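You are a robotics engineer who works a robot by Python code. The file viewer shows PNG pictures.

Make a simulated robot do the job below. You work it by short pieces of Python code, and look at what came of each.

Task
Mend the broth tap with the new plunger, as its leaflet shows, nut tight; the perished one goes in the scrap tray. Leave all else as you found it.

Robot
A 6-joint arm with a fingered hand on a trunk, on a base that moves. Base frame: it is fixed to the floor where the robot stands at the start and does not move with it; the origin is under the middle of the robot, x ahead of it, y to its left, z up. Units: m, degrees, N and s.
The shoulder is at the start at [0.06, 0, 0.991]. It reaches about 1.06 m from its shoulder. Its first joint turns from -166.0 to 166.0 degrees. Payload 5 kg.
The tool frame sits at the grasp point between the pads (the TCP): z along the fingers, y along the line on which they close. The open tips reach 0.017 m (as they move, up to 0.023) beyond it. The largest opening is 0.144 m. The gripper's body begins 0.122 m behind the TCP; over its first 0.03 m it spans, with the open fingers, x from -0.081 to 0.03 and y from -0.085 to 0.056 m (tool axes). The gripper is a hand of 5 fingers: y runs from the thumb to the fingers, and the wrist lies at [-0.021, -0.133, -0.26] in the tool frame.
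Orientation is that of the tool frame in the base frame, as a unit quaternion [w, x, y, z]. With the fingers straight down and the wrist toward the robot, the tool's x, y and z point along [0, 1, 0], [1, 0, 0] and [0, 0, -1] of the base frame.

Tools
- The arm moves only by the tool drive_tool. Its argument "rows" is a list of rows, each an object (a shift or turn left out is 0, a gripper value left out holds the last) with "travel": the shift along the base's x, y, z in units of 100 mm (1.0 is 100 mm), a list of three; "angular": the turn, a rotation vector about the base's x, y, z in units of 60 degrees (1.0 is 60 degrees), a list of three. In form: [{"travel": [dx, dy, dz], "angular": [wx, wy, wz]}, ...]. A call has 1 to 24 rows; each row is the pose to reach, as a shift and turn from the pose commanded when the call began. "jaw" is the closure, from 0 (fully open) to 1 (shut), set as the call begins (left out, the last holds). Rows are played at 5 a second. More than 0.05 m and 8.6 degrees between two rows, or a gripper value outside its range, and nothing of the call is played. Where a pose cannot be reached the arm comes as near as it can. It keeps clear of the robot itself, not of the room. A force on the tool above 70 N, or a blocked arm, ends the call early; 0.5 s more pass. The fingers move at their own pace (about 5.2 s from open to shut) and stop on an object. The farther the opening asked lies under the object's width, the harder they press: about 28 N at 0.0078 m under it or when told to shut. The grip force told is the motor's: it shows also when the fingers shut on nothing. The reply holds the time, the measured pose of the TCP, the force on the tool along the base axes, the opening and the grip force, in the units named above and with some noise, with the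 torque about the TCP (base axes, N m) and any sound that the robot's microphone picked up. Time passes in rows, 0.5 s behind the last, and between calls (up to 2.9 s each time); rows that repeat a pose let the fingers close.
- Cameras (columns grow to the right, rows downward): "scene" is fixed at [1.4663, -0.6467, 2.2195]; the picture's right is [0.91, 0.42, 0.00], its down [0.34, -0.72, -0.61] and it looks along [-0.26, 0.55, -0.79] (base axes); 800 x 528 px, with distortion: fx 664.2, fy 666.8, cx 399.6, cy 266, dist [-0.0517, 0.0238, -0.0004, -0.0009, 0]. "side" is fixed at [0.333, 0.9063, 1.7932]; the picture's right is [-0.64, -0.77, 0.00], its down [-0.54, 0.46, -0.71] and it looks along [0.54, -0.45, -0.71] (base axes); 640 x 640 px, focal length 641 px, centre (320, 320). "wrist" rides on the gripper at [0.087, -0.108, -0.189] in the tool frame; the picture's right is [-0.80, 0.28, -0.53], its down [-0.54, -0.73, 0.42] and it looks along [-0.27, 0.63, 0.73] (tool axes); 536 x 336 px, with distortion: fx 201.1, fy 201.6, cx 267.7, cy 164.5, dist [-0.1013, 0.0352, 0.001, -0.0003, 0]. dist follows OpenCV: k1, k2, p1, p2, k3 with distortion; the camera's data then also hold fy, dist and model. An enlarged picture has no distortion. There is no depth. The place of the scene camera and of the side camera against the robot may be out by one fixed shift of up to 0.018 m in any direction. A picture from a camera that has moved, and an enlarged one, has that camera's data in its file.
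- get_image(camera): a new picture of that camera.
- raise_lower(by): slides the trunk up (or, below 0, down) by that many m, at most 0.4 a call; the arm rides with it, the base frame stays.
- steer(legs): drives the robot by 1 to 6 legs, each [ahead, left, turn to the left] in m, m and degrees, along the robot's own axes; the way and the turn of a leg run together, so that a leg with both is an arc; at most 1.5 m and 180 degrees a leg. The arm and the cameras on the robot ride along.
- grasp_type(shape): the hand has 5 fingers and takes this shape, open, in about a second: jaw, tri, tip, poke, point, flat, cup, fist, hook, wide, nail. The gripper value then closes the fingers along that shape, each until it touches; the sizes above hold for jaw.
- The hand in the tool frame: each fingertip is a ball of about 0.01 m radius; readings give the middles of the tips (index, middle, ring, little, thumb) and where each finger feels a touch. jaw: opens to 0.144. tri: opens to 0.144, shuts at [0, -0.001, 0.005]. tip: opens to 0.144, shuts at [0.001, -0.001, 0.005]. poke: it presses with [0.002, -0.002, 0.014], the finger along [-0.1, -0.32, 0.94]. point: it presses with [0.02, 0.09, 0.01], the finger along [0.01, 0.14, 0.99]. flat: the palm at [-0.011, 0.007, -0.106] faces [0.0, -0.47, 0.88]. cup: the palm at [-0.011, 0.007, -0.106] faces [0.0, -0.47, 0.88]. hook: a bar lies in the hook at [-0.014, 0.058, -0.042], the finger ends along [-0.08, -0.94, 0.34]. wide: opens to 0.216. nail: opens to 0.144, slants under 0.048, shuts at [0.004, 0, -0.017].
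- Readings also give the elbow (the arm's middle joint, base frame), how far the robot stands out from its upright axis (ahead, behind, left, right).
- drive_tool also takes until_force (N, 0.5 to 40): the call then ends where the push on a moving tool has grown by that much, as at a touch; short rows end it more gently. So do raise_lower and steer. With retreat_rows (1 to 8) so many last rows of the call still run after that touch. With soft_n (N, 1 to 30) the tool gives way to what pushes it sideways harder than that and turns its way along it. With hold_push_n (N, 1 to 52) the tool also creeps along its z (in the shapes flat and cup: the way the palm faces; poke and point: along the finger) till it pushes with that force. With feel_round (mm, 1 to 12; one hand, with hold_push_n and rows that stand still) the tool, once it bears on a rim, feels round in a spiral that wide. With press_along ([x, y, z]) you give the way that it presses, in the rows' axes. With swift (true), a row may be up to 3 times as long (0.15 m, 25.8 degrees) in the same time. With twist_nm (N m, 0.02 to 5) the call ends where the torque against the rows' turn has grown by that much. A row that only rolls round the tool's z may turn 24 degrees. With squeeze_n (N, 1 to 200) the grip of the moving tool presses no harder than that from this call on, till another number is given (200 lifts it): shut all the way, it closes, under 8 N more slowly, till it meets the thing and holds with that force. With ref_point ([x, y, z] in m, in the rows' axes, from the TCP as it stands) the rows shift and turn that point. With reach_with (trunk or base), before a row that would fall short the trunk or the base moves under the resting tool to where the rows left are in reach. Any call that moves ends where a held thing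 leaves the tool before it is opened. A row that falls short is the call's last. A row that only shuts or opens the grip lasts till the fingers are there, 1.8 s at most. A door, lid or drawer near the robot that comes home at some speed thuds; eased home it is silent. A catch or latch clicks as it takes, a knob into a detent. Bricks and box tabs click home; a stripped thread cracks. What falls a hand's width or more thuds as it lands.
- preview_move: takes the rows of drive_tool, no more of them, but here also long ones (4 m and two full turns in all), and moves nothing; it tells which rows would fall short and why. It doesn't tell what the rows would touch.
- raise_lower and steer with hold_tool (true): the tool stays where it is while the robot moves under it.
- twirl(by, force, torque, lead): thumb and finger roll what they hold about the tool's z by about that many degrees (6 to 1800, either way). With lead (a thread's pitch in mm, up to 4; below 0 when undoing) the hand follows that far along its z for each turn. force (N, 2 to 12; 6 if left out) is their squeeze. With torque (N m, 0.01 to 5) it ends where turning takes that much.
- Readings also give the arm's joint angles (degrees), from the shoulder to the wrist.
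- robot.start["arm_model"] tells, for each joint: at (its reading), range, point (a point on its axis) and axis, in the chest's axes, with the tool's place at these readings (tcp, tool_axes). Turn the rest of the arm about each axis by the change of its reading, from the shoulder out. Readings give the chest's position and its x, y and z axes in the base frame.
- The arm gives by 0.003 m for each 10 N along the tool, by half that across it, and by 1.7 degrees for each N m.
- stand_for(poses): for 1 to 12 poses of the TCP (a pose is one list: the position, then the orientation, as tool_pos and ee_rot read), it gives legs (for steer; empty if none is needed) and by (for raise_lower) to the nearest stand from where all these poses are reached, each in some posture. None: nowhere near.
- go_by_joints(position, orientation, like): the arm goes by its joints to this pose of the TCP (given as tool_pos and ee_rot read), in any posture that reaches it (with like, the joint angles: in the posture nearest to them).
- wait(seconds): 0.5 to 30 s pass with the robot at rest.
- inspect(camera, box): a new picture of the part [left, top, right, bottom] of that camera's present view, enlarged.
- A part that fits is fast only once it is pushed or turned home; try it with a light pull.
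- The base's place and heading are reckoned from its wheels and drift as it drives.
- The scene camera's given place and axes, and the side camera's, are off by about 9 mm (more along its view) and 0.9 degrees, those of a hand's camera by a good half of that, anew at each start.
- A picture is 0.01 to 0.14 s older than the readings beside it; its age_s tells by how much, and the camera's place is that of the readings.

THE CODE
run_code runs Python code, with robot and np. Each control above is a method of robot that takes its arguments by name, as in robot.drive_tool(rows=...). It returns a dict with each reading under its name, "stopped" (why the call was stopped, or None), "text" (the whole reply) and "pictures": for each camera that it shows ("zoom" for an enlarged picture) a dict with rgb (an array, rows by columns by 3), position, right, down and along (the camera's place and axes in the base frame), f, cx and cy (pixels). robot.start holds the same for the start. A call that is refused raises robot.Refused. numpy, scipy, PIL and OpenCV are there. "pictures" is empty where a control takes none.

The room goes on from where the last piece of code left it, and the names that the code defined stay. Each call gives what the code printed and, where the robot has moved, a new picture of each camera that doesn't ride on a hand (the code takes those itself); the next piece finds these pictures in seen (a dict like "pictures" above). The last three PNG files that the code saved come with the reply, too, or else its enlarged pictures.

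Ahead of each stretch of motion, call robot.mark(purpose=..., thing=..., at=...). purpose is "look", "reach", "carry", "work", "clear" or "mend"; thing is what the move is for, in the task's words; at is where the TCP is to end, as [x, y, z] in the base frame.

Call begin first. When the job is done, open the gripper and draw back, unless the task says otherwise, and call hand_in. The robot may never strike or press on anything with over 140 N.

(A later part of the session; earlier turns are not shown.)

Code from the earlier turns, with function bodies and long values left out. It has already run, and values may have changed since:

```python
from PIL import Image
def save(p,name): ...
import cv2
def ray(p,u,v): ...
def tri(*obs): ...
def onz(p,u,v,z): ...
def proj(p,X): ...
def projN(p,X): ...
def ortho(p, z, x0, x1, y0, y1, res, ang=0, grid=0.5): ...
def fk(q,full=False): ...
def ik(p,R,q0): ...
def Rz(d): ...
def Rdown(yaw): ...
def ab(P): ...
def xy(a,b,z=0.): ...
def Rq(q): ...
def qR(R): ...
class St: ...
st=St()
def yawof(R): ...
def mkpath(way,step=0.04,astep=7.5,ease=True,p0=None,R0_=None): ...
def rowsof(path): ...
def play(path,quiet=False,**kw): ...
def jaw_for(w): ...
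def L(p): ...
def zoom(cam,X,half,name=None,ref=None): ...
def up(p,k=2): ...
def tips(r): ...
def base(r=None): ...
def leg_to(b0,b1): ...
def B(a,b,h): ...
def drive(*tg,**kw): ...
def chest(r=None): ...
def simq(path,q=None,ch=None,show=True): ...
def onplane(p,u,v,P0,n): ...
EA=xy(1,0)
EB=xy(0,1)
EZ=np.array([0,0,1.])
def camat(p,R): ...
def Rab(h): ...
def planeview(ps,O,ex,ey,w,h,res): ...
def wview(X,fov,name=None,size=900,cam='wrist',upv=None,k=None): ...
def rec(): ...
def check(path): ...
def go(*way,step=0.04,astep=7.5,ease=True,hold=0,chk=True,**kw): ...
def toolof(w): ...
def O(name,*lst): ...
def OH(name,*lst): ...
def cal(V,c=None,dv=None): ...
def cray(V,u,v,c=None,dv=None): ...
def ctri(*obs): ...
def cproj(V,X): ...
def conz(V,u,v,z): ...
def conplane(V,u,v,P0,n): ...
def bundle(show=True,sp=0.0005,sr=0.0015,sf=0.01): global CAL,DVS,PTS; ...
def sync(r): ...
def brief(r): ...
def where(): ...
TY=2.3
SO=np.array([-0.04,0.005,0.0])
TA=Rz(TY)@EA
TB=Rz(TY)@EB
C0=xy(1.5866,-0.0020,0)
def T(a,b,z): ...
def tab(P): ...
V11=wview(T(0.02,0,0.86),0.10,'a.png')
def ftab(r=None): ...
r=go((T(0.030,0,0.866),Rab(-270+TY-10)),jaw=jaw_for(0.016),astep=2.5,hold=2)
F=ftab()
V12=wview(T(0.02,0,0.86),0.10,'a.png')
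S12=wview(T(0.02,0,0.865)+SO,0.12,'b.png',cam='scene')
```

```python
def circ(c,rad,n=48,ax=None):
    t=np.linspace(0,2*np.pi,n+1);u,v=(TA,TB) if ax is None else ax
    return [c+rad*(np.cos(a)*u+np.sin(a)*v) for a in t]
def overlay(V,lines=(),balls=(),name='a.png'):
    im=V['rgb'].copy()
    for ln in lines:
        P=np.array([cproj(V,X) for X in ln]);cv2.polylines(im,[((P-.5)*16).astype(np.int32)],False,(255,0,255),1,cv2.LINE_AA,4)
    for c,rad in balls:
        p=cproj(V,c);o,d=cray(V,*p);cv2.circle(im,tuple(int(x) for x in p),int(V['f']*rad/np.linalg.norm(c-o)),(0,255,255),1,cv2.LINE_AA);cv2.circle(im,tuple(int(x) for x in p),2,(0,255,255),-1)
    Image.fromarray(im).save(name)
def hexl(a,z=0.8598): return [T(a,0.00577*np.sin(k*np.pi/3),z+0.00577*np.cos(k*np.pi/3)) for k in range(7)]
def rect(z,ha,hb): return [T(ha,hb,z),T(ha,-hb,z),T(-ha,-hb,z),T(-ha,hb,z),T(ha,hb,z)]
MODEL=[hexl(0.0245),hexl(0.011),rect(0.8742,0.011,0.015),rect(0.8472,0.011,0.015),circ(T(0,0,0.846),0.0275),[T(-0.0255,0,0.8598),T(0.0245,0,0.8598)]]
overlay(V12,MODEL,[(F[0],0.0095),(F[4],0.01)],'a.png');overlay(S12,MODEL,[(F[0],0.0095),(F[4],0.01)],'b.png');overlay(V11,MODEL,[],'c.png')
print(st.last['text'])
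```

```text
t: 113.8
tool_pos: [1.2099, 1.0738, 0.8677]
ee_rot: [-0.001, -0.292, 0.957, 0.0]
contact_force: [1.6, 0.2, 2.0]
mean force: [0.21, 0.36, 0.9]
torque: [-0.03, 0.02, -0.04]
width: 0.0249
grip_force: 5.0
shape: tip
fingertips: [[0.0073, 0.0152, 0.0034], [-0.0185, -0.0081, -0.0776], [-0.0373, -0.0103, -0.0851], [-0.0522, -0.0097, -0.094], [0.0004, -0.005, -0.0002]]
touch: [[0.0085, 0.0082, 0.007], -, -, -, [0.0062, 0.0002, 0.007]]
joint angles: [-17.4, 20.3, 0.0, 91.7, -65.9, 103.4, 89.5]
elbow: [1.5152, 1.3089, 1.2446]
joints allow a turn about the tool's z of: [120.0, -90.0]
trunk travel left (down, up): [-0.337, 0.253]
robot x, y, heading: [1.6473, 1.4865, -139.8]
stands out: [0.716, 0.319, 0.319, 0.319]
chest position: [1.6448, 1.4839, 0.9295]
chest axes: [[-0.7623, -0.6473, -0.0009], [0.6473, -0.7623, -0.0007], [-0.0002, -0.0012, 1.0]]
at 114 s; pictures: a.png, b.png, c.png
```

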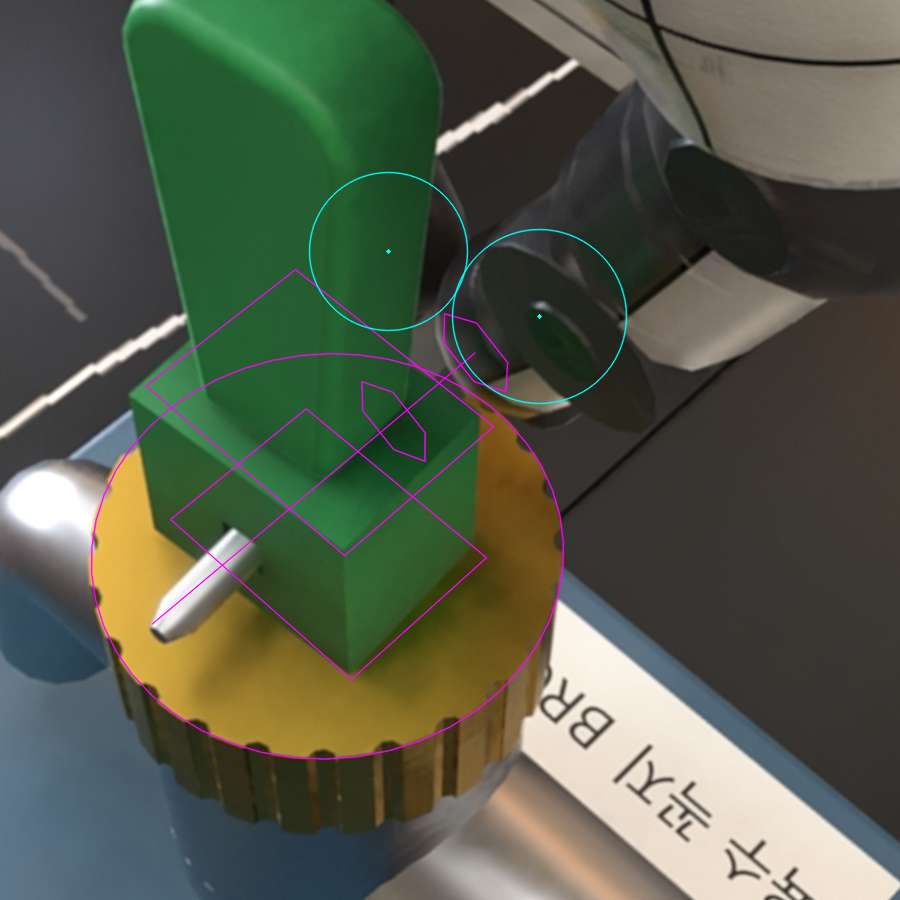

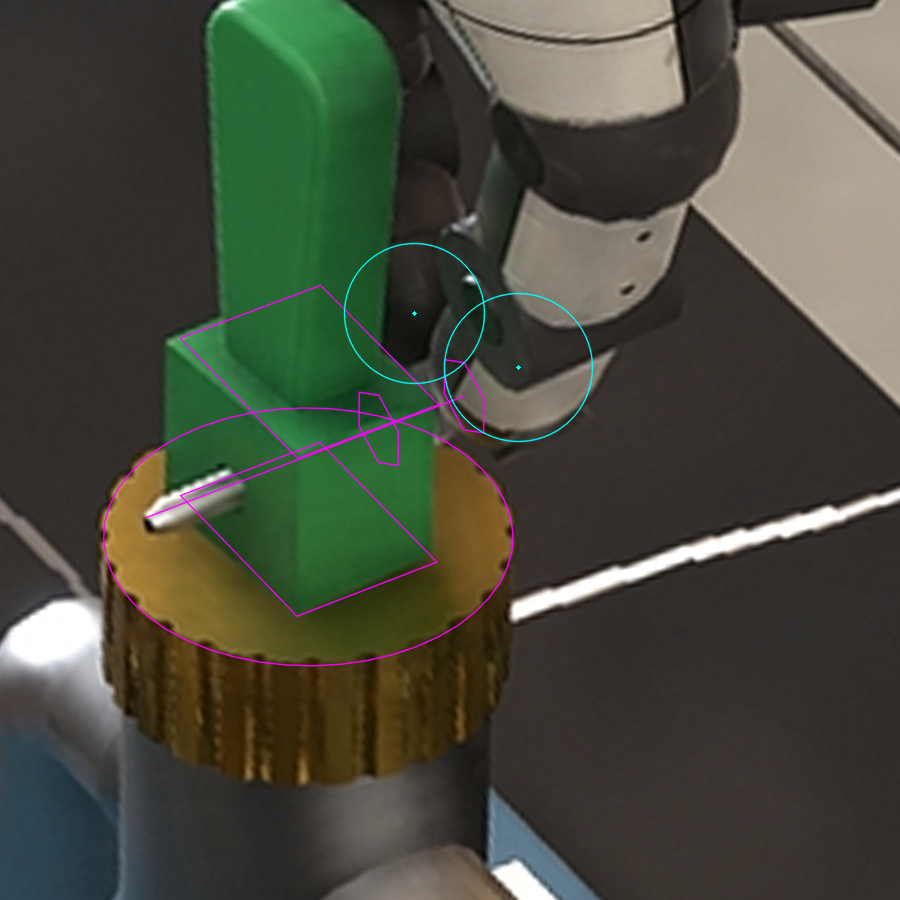

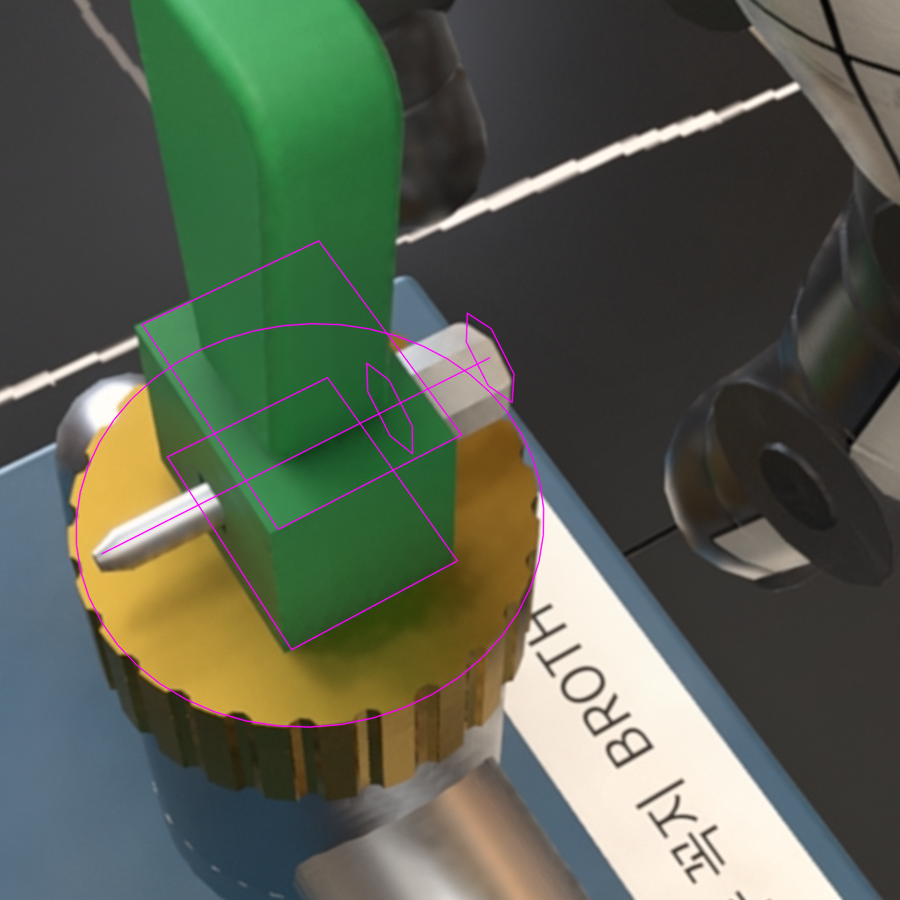

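```python
robot.mark(purpose='mend',thing='pin',at=L(T(0.04,0,0.868)))
r=go((T(0.04,0,0.868),Rab(-270+TY)),jaw=jaw_for(0.05),astep=2.5);F=ftab()
r=robot.grasp_type(shape='nail');st.last=r;brief(r);print(r['fingertips'])
```

```text
t 115.6 stop None ab [ 1.6276 -0.0012  0.8669] yaw -267.8 z [ 0.004 -0.001 -1.   ] F [ 1.  -0.1  0.2] T [-0.01 -0.01 -0.03] w 0.0501 g 0.0 q [-17.9, 15.4, 0.0, 98.1, -64.9, 95.2, 86.8]
tcp [ 0.0398 -0.0002  0.8671] index [0.0405 0.0351 0.8605] thumb [ 0.0402 -0.0375  0.863 ] tool [-0.0007, 0.0353, 0.0065] [-0.0118, -0.005, -0.0671] [-0.0005, -0.0373, 0.0042]
t 116.5 stop None ab [ 1.6276 -0.0011  0.8668] yaw -267.8 z [ 0.004 -0.001 -1.   ] F [ 0.1 -0.5  0.3] T [-0.03  0.01  0.01] w 0.1346 g 0.1 q [-17.9, 15.4, 0.0, 98.1, -64.9, 95.3, 86.8]
[[0.0004, 0.0815, 0.0034], [-0.0126, -0.0054, -0.0678], [-0.0364, -0.0099, -0.079], [-0.0513, -0.0117, -0.0876], [0.0006, -0.0821, 0.0033]]
at 117 s; pictures: scene, side
```

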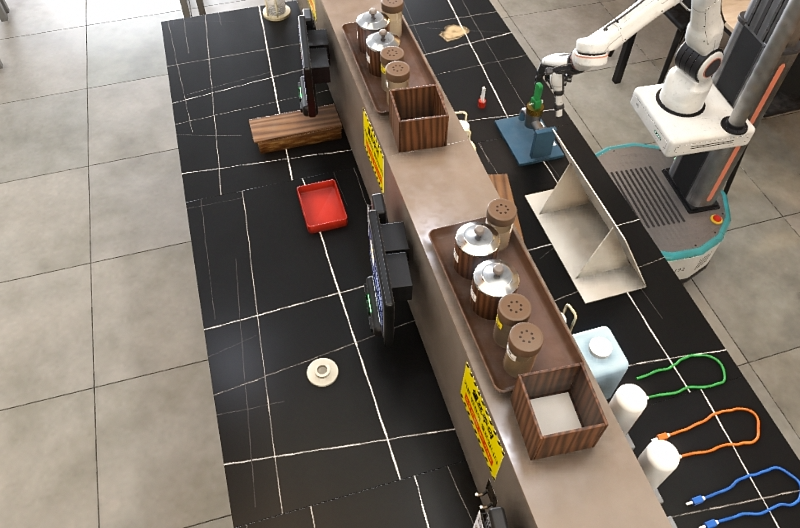

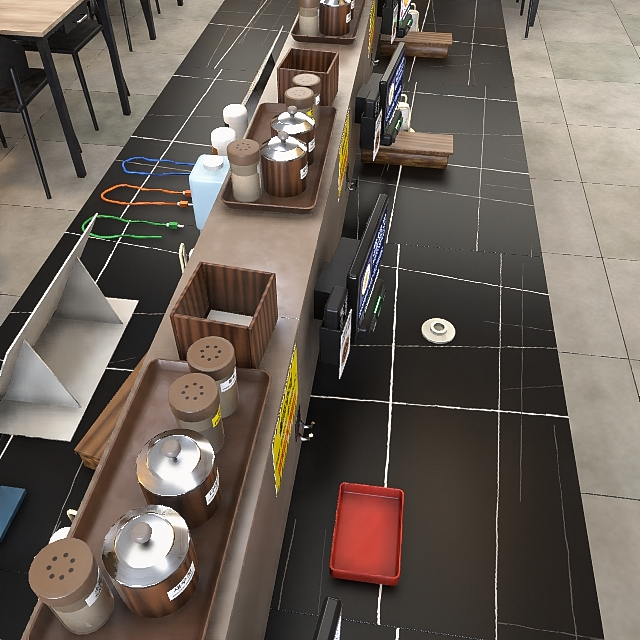

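```python
robot.mark(purpose='reach',thing='pin',at=L(T(0.023,0.002,0.852)))
r=go((st.p,None),jaw=jaw_for(0.024),hold=14,chk=False);F=ftab()
V13=wview(T(0.025,0,0.87),0.11,'a.png')
S13=wview(T(0.025,0,0.875)+SO,0.12,'b.png',cam='scene')
```

```text
t 122.3 stop None ab [ 1.6276 -0.0011  0.8668] yaw -267.8 z [ 0.004 -0.001 -1.   ] F [-0.2 -0.2 -0.8] T [-0.02 -0.02  0.02] w 0.0241 g 0.1 q [-17.9, 15.4, 0.0, 98.1, -64.9, 95.3, 86.8]
    {'mean force': [0.09, -0.07, 0.1]}
tcp [0.0398 0.0001 0.8671] index [0.0366 0.0229 0.8841] thumb [ 0.0367 -0.0234  0.8851] tool [0.0032, 0.0228, -0.017] [-0.0123, -0.0049, -0.0672] [0.003, -0.0235, -0.0179]
at 122 s; pictures: scene, side, a.png, b.png
```

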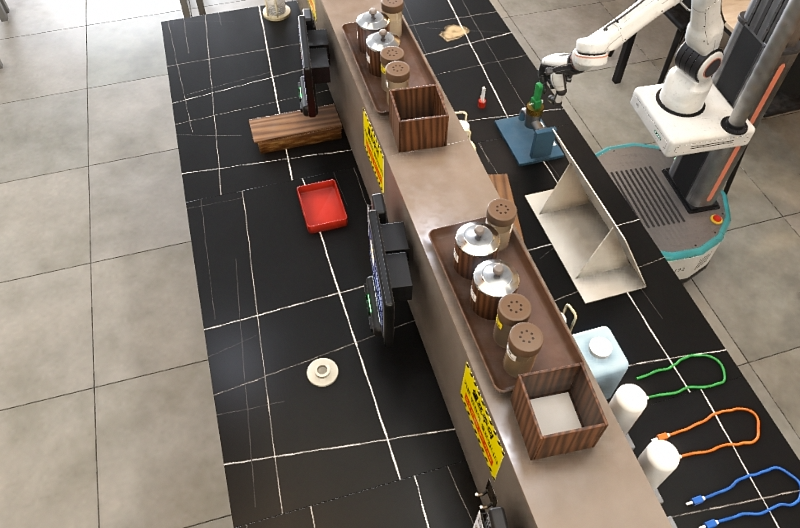

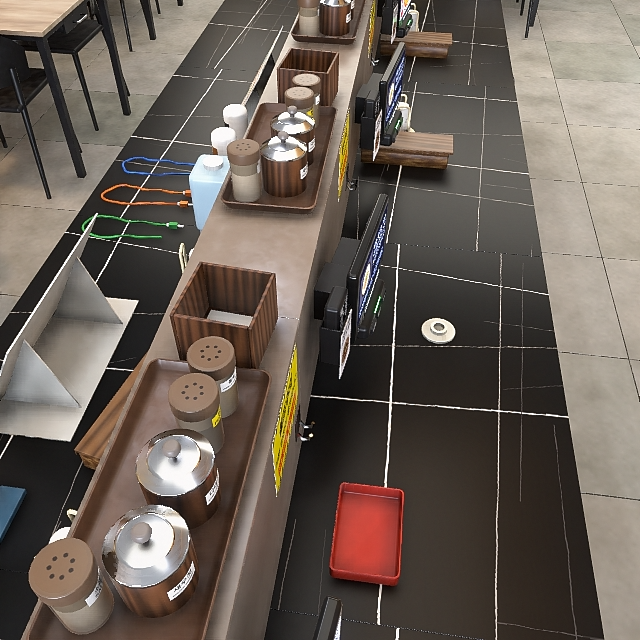

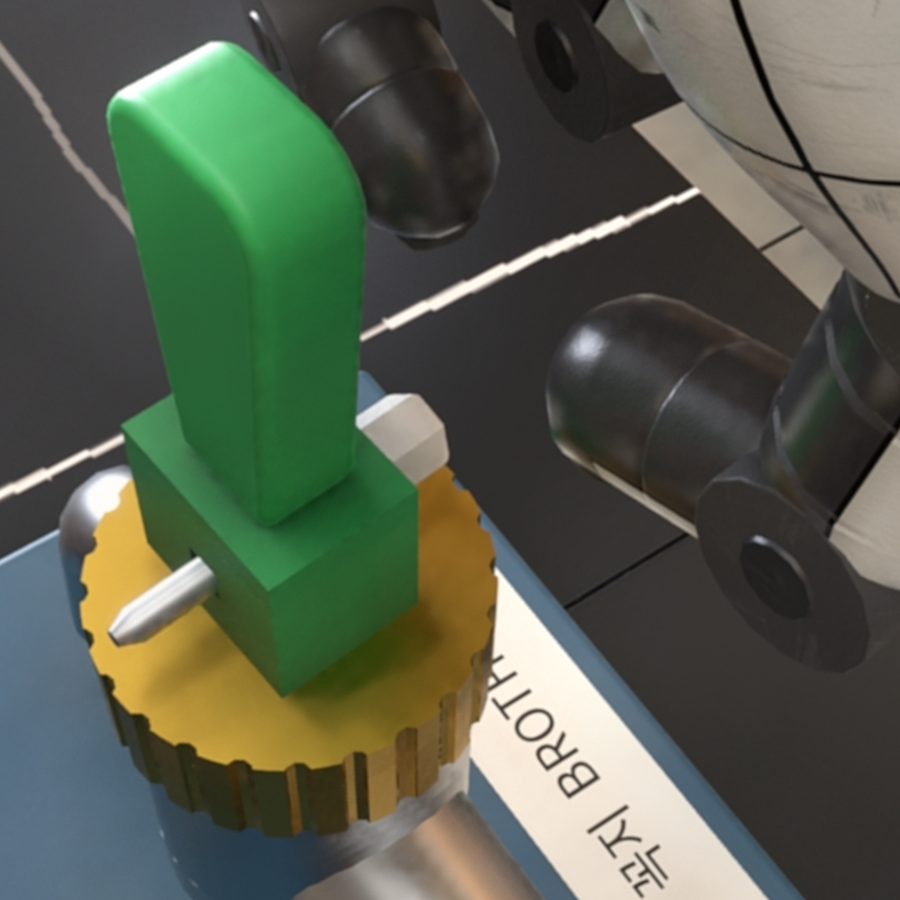

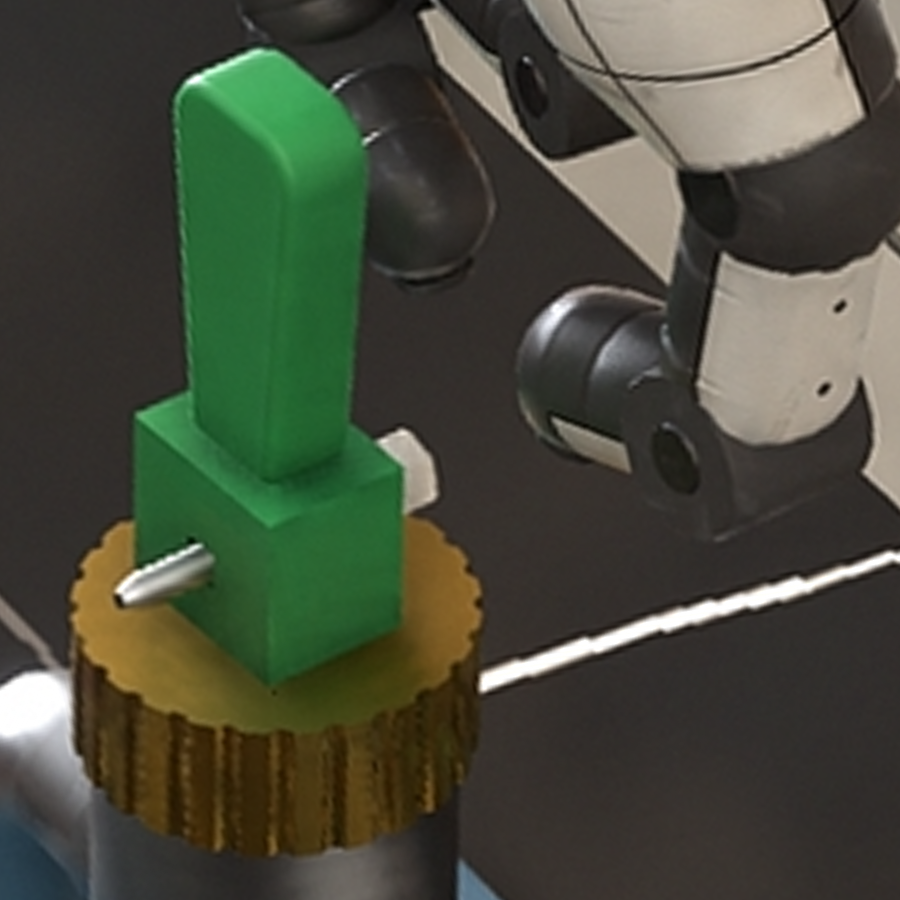

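```python
P=[tab(conz(V13,*c,0.8742)) for c in[(122,427),(270,590),(418,489)]];print(P)
e=P[0]-P[1];hr=np.degrees(np.arctan2(-e[0],e[1]));print('block turn',hr,(P[0]+P[2])/2)
P=[tab(conz(S13,*c,0.8742)) for c in[(134,414),(269,531),(402,467)]];print(P)
e=P[0]-P[1];hr=np.degrees(np.arctan2(-e[0],e[1]));print('block turn',hr,(P[0]+P[2])/2)
print('tip',tab(conz(V13,113,638,0.859)),tab(conz(S13,118,601,0.859)))
print('head end',tab(conz(V13,424,428,0.8595)),tab(conz(S13,418,463,0.8595)))
```

```text
[array([-0.0138,  0.0146,  0.8742]), array([-0.0111, -0.0151,  0.8742]), array([ 0.0108, -0.0132,  0.8742])]
block turn 5.291080823863955 [-0.0015  0.0007  0.8742]
[array([-0.0131,  0.0155,  0.8742]), array([-0.0108, -0.0152,  0.8742]), array([ 0.0115, -0.0128,  0.8742])]
block turn 4.348675583981994 [-0.0008  0.0013  0.8742]
tip [-0.0265 -0.0019  0.859 ] [-0.0258 -0.0013  0.859 ]
head end [0.0223 0.0024 0.8595] [0.0236 0.0024 0.8595]
at 122 s; pictures: none, as the robot has not moved
```

```python
Rp=Rab(-270+TY+4.5);NT=np.array([0.0035,0,-0.0175])
g=T(0.0200,0.0025,0.8608)-Rp@NT
r=go((g+0.012*TA,Rp),step=0.012)
r=go((g,Rp),step=0.004,ease=False,until_force=3);F=ftab();where()
V14=wview(T(0.02,0,0.865),0.10)
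S14=wview(T(0.02,0,0.865)+SO,0.12,cam='scene')
overlay(V14,[],[(F[0],0.0095),(F[4],0.011)],'a.png');overlay(S14,[],[(F[0],0.0095),(F[4],0.011)],'b.png')
```

```text
t 123.5 stop None ab [1.6231 0.0026 0.8418] yaw -263.4 z [-0.003 -0.003 -1.   ] F [0.3 0.2 0.8] T [0.03 0.   0.02] w 0.0241 g 0.1 q [-17.6, 15.6, 0.0, 101.7, -63.7, 87.7, 88.7]
t 124.4 stop None ab [1.6108 0.0003 0.8436] yaw -263.4 z [-0.003 -0.003 -1.   ] F [ 0.6 -0.1 -0.9] T [ 0.   -0.01 -0.02] w 0.0241 g 0.1 q [-17.3, 17.3, 0.0, 99.3, -63.9, 88.1, 88.0]
tcp [0.0224 0.0017 0.842 ] index [0.0175 0.0242 0.8589] thumb [ 0.0213 -0.0219  0.8599] tool [0.0032, 0.0228, -0.017] [-0.0123, -0.0049, -0.0672] [0.003, -0.0235, -0.0179]
true ab [1.6089 0.0006 0.842 ] cmd [1.61   0.0017 0.8433] err mm [-1.  -1.1 -1.3] rot err [-0.18  0.13 -0.1 ]
at 124 s; pictures: scene, side, a.png, b.png
```

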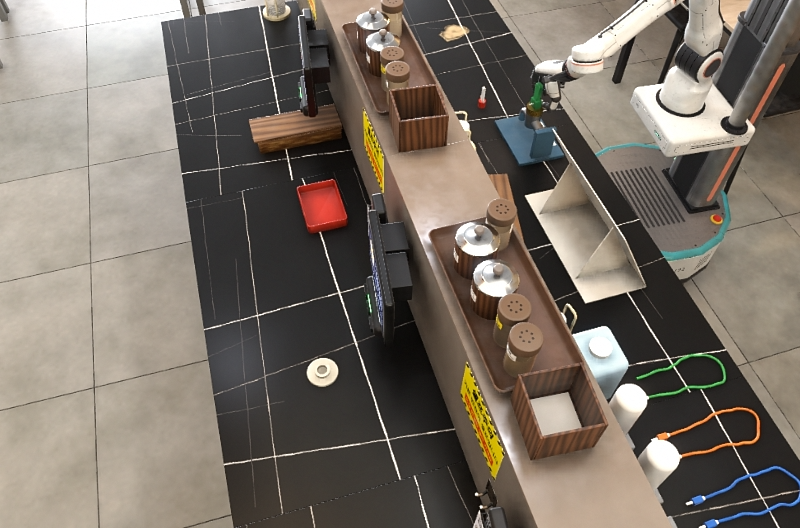

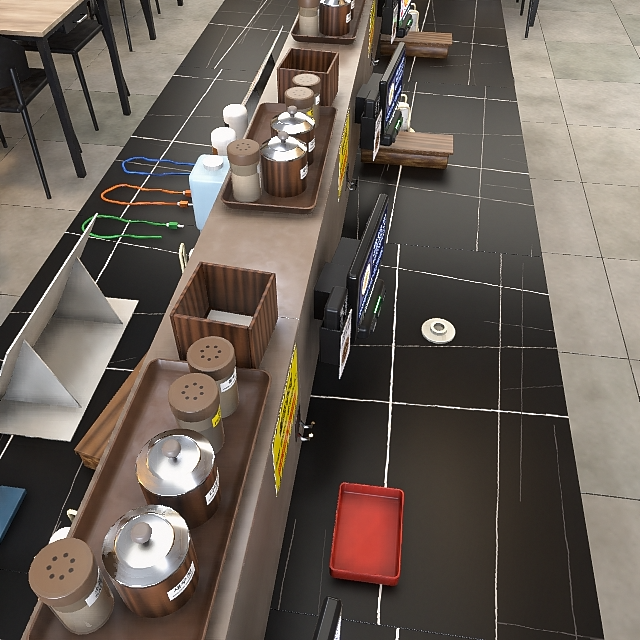

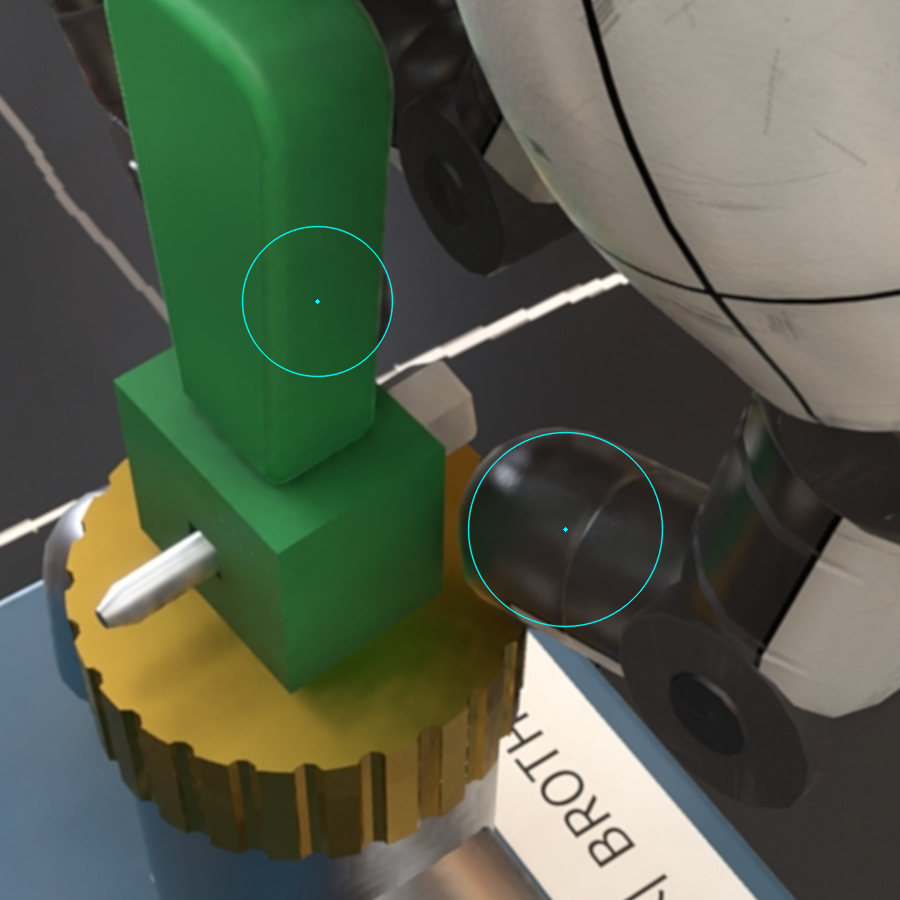

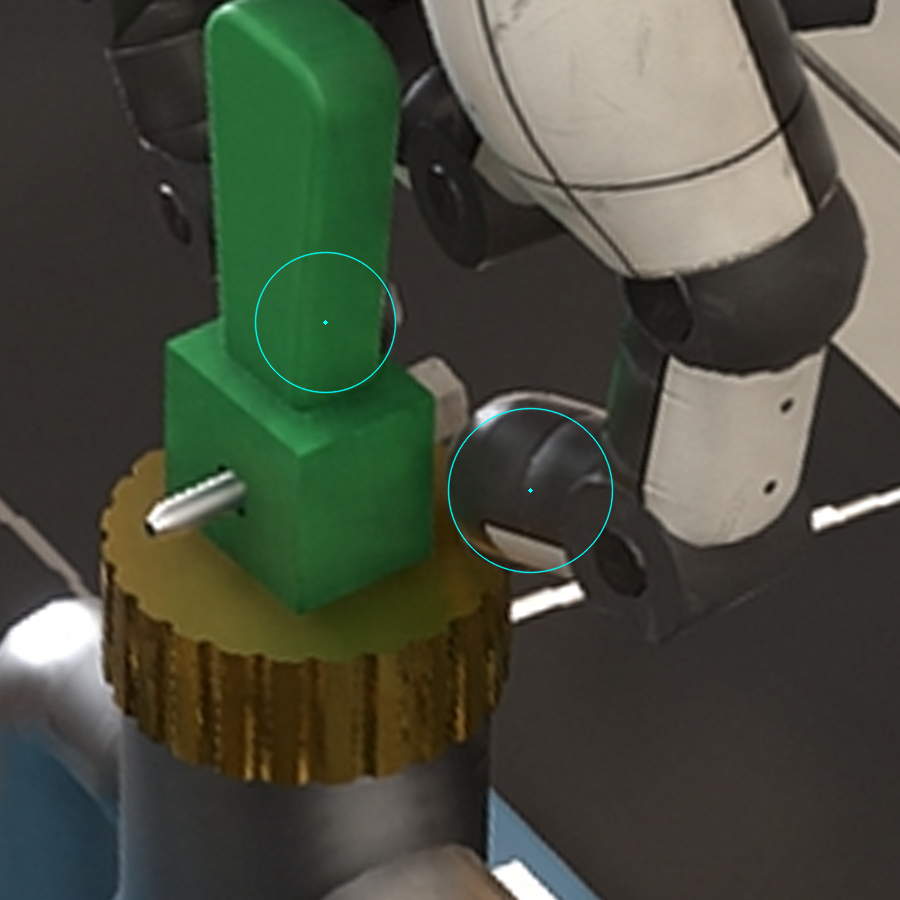

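```python
r=go((st.p+0.0012*TA+0.0007*TB+0.0007*EZ,None),hold=5,jaw=1.0,squeeze_n=10,chk=False);F=ftab();where()
V15=wview(T(0.02,0,0.865),0.10)
S15=wview(T(0.02,0,0.865)+SO,0.12,cam='scene')
overlay(V15,[],[(F[0],0.0095),(F[4],0.011)],'a.png');overlay(S15,[],[(F[0],0.0095),(F[4],0.011)],'b.png')
def touches(r,V):
    for i,t in enumerate(r.get('touch') or []):
        if t: print('touch',i,tab(V['tp']+V['tR']@np.array(t)))
touches(r,V15)
```

```text
t 126.1 stop None ab [1.6117 0.0025 0.8443] yaw -263.4 z [-0.005 -0.003 -1.   ] F [-0.4  1.3 -0.3] T [ 0.02 -0.01 -0.03] w 0.006 g 9.7 q [-17.2, 17.0, 0.0, 99.6, -63.9, 88.1, 88.0]
    {'mean force': [0.16, 0.48, 0.21], 'touch': [[0.0054, 0.0045, -0.0158], None, None, None, [0.0028, -0.0071, -0.0147]]}
tcp [0.0244 0.0037 0.844 ] index [0.018  0.0147 0.86  ] thumb [ 0.0231 -0.0129  0.8626] tool [0.0056, 0.0114, -0.016] [-0.0128, -0.0062, -0.0762] [0.0027, -0.0165, -0.0186]
true ab [1.6108 0.0027 0.844 ] cmd [1.6111 0.0025 0.844 ] err mm [-0.3  0.3 -0. ] rot err [-0.16  0.21 -0.08]
touch 0 [0.0187 0.0079 0.8598]
touch 4 [ 0.0222 -0.0035  0.8587]
at 126 s; pictures: scene, side, a.png, b.png
```

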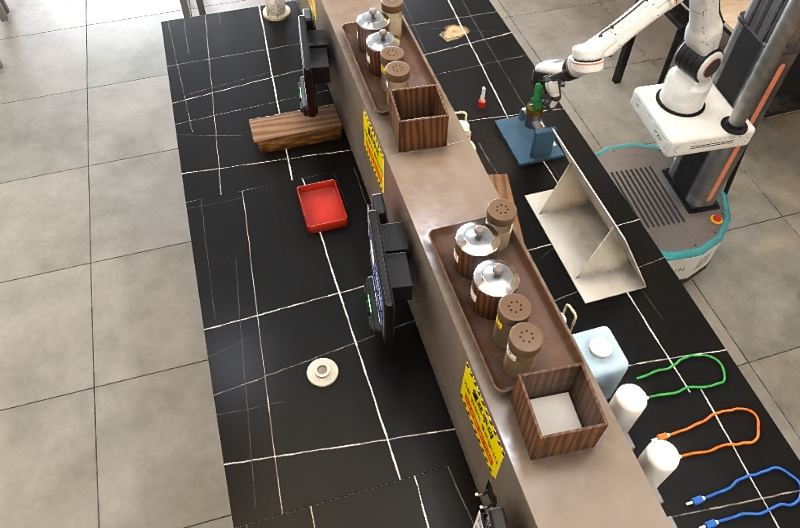

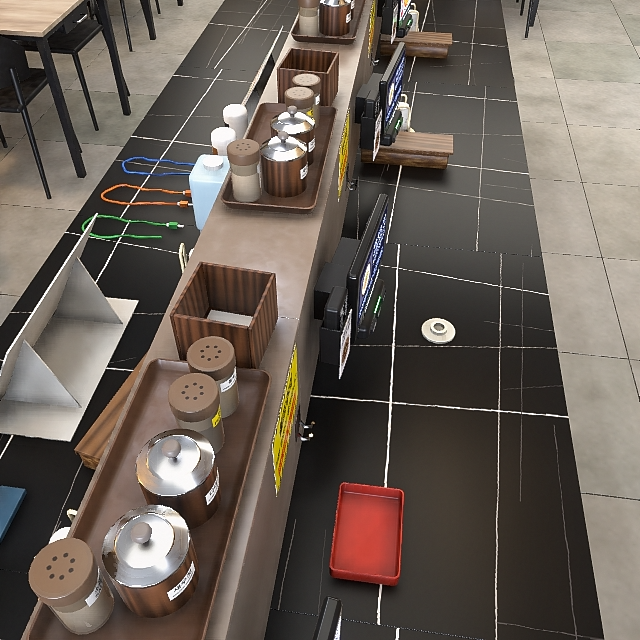

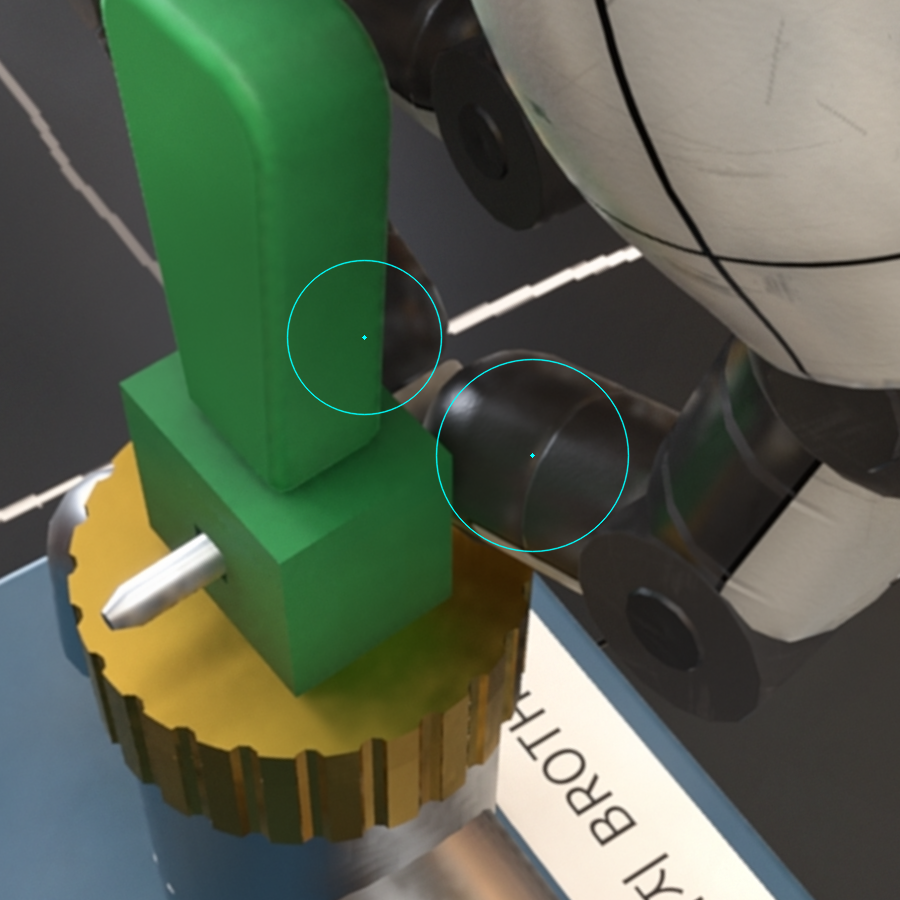

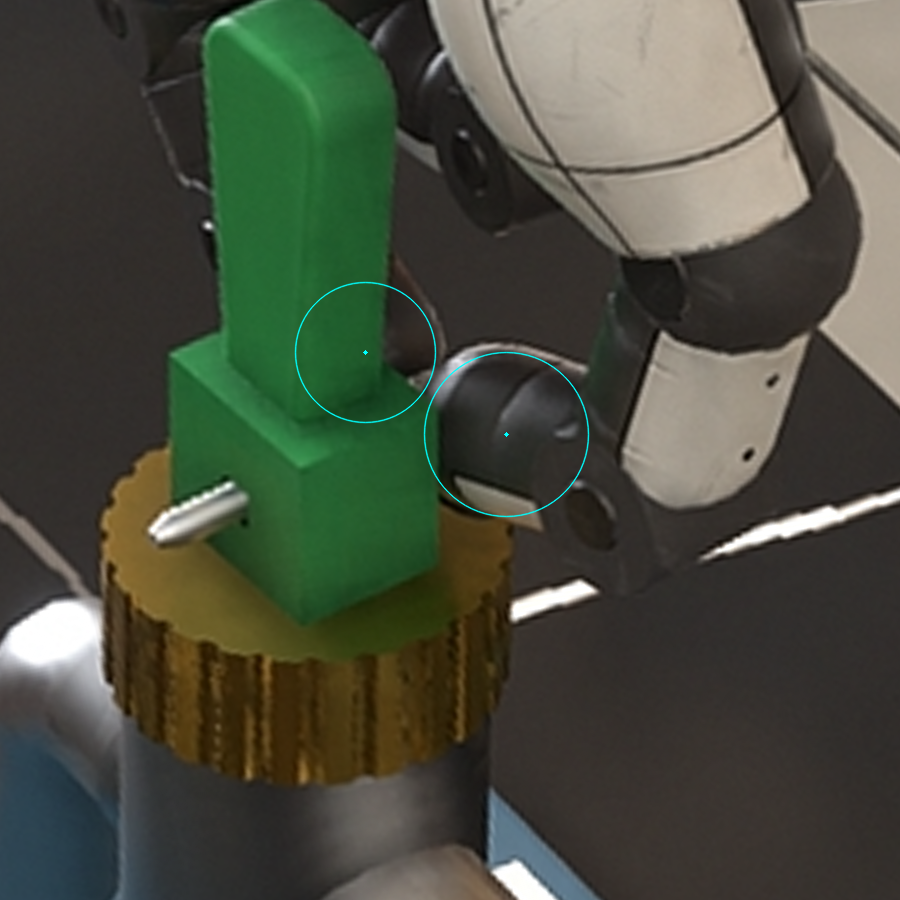

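```python
dpin=Rz(5)@TA
robot.mark(purpose='work',thing='pin',at=L(st.p+0.048*dpin))
p0=st.p.copy()
r=go((p0+0.016*dpin,None),step=0.004,ease=False,until_force=12);F=ftab()
V16=wview(T(0.025,0,0.865),0.11,'a.png');touches(r,V16)
S16=wview(T(0.025,0,0.865)+SO,0.12,'b.png',cam='scene')
```

```text
t 127.3 stop None ab [1.6277 0.0052 0.8443] yaw -263.4 z [-0.005 -0.003 -1.   ] F [-0.1 -0.1 -0.1] T [ 0.03 -0.01  0.02] w 0.0051 g 10.2 q [-17.5, 14.6, 0.0, 102.8, -63.7, 87.4, 89.0]
    {'touch': [[0.0051, 0.0042, -0.0136], None, None, None, [0.0033, -0.0071, -0.0141]]}
tcp [0.0398 0.0058 0.844 ] index [0.0334 0.0168 0.86  ] thumb [ 0.0381 -0.0092  0.8622] tool [0.0056, 0.0114, -0.016] [-0.0117, -0.0027, -0.0838] [0.0029, -0.0149, -0.0181]
touch 0 [0.0344 0.0097 0.8576]
touch 4 [ 0.0371 -0.0014  0.8582]
at 127 s; pictures: scene, side, a.png, b.png
```

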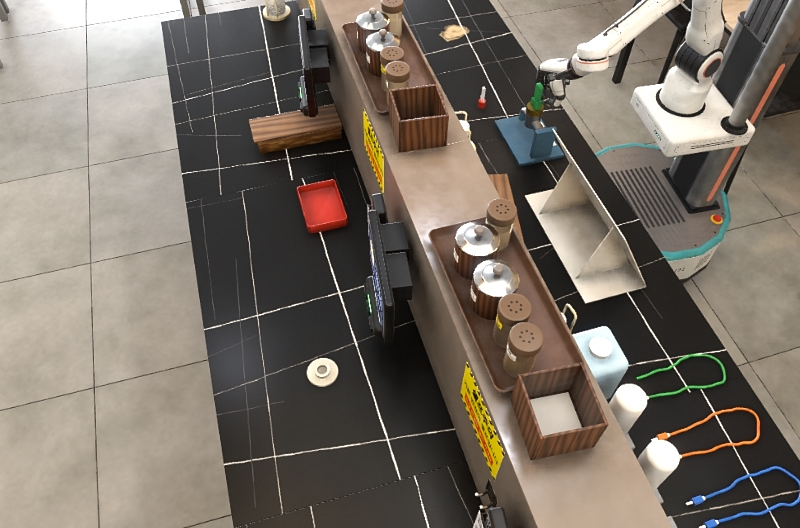

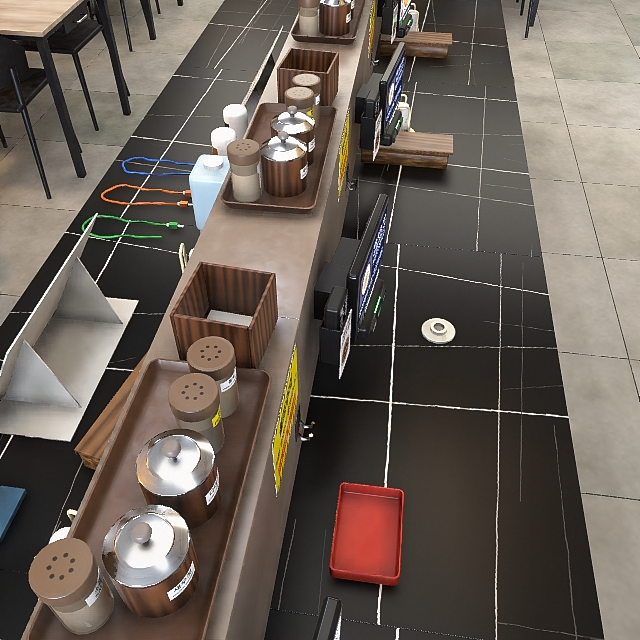

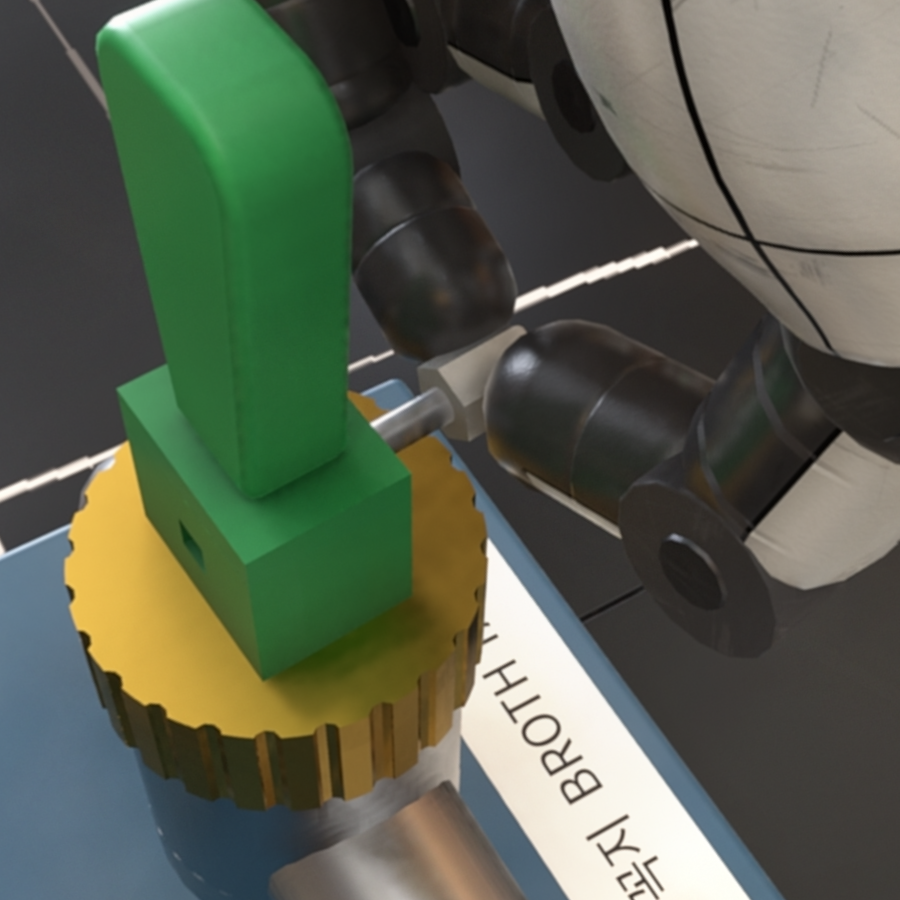

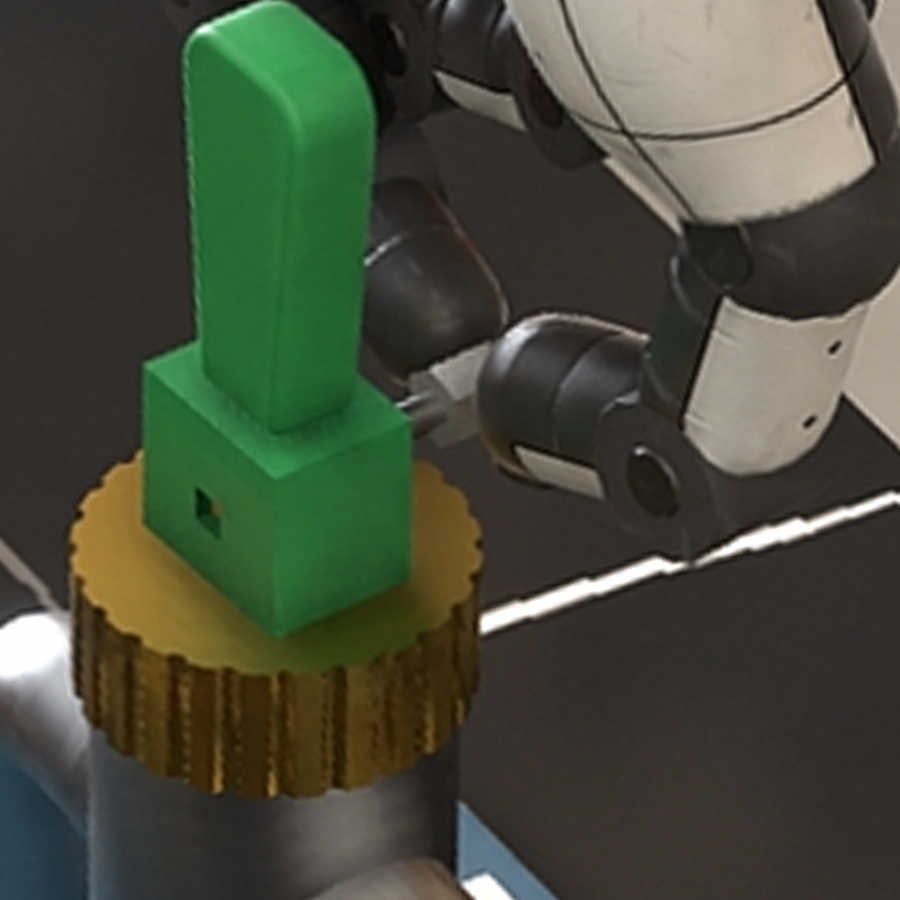

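```python
r=go((p0+0.056*dpin,None),step=0.008,ease=False);F=ftab()
V17=wview(T(0.045,0,0.865),0.12,'a.png');touches(r,V17)
S17=wview(T(0.045,0,0.865)+SO,0.14,'b.png',cam='scene')
```

```text
t 128.6 stop None ab [1.6679 0.0086 0.8436] yaw -263.3 z [-0.009 -0.003 -1.   ] F [0.8 0.3 0.4] T [-0.02  0.02  0.03] w 0.0051 g 10.1 q [-18.3, 8.7, 0.0, 110.5, -63.4, 86.0, 91.3]
    {'touch': [[0.0054, 0.0042, -0.0137], None, None, None, [0.004, -0.0071, -0.0148]]}
tcp [0.0803 0.0088 0.8449] index [0.074  0.0198 0.8609] thumb [ 0.0787 -0.0062  0.863 ] tool [0.0056, 0.0114, -0.016] [-0.0117, -0.0027, -0.0838] [0.0029, -0.0149, -0.0181]
touch 0 [0.0747 0.0126 0.8586]
touch 4 [0.077  0.0014 0.8597]
at 129 s; pictures: scene, side, a.png, b.png
```

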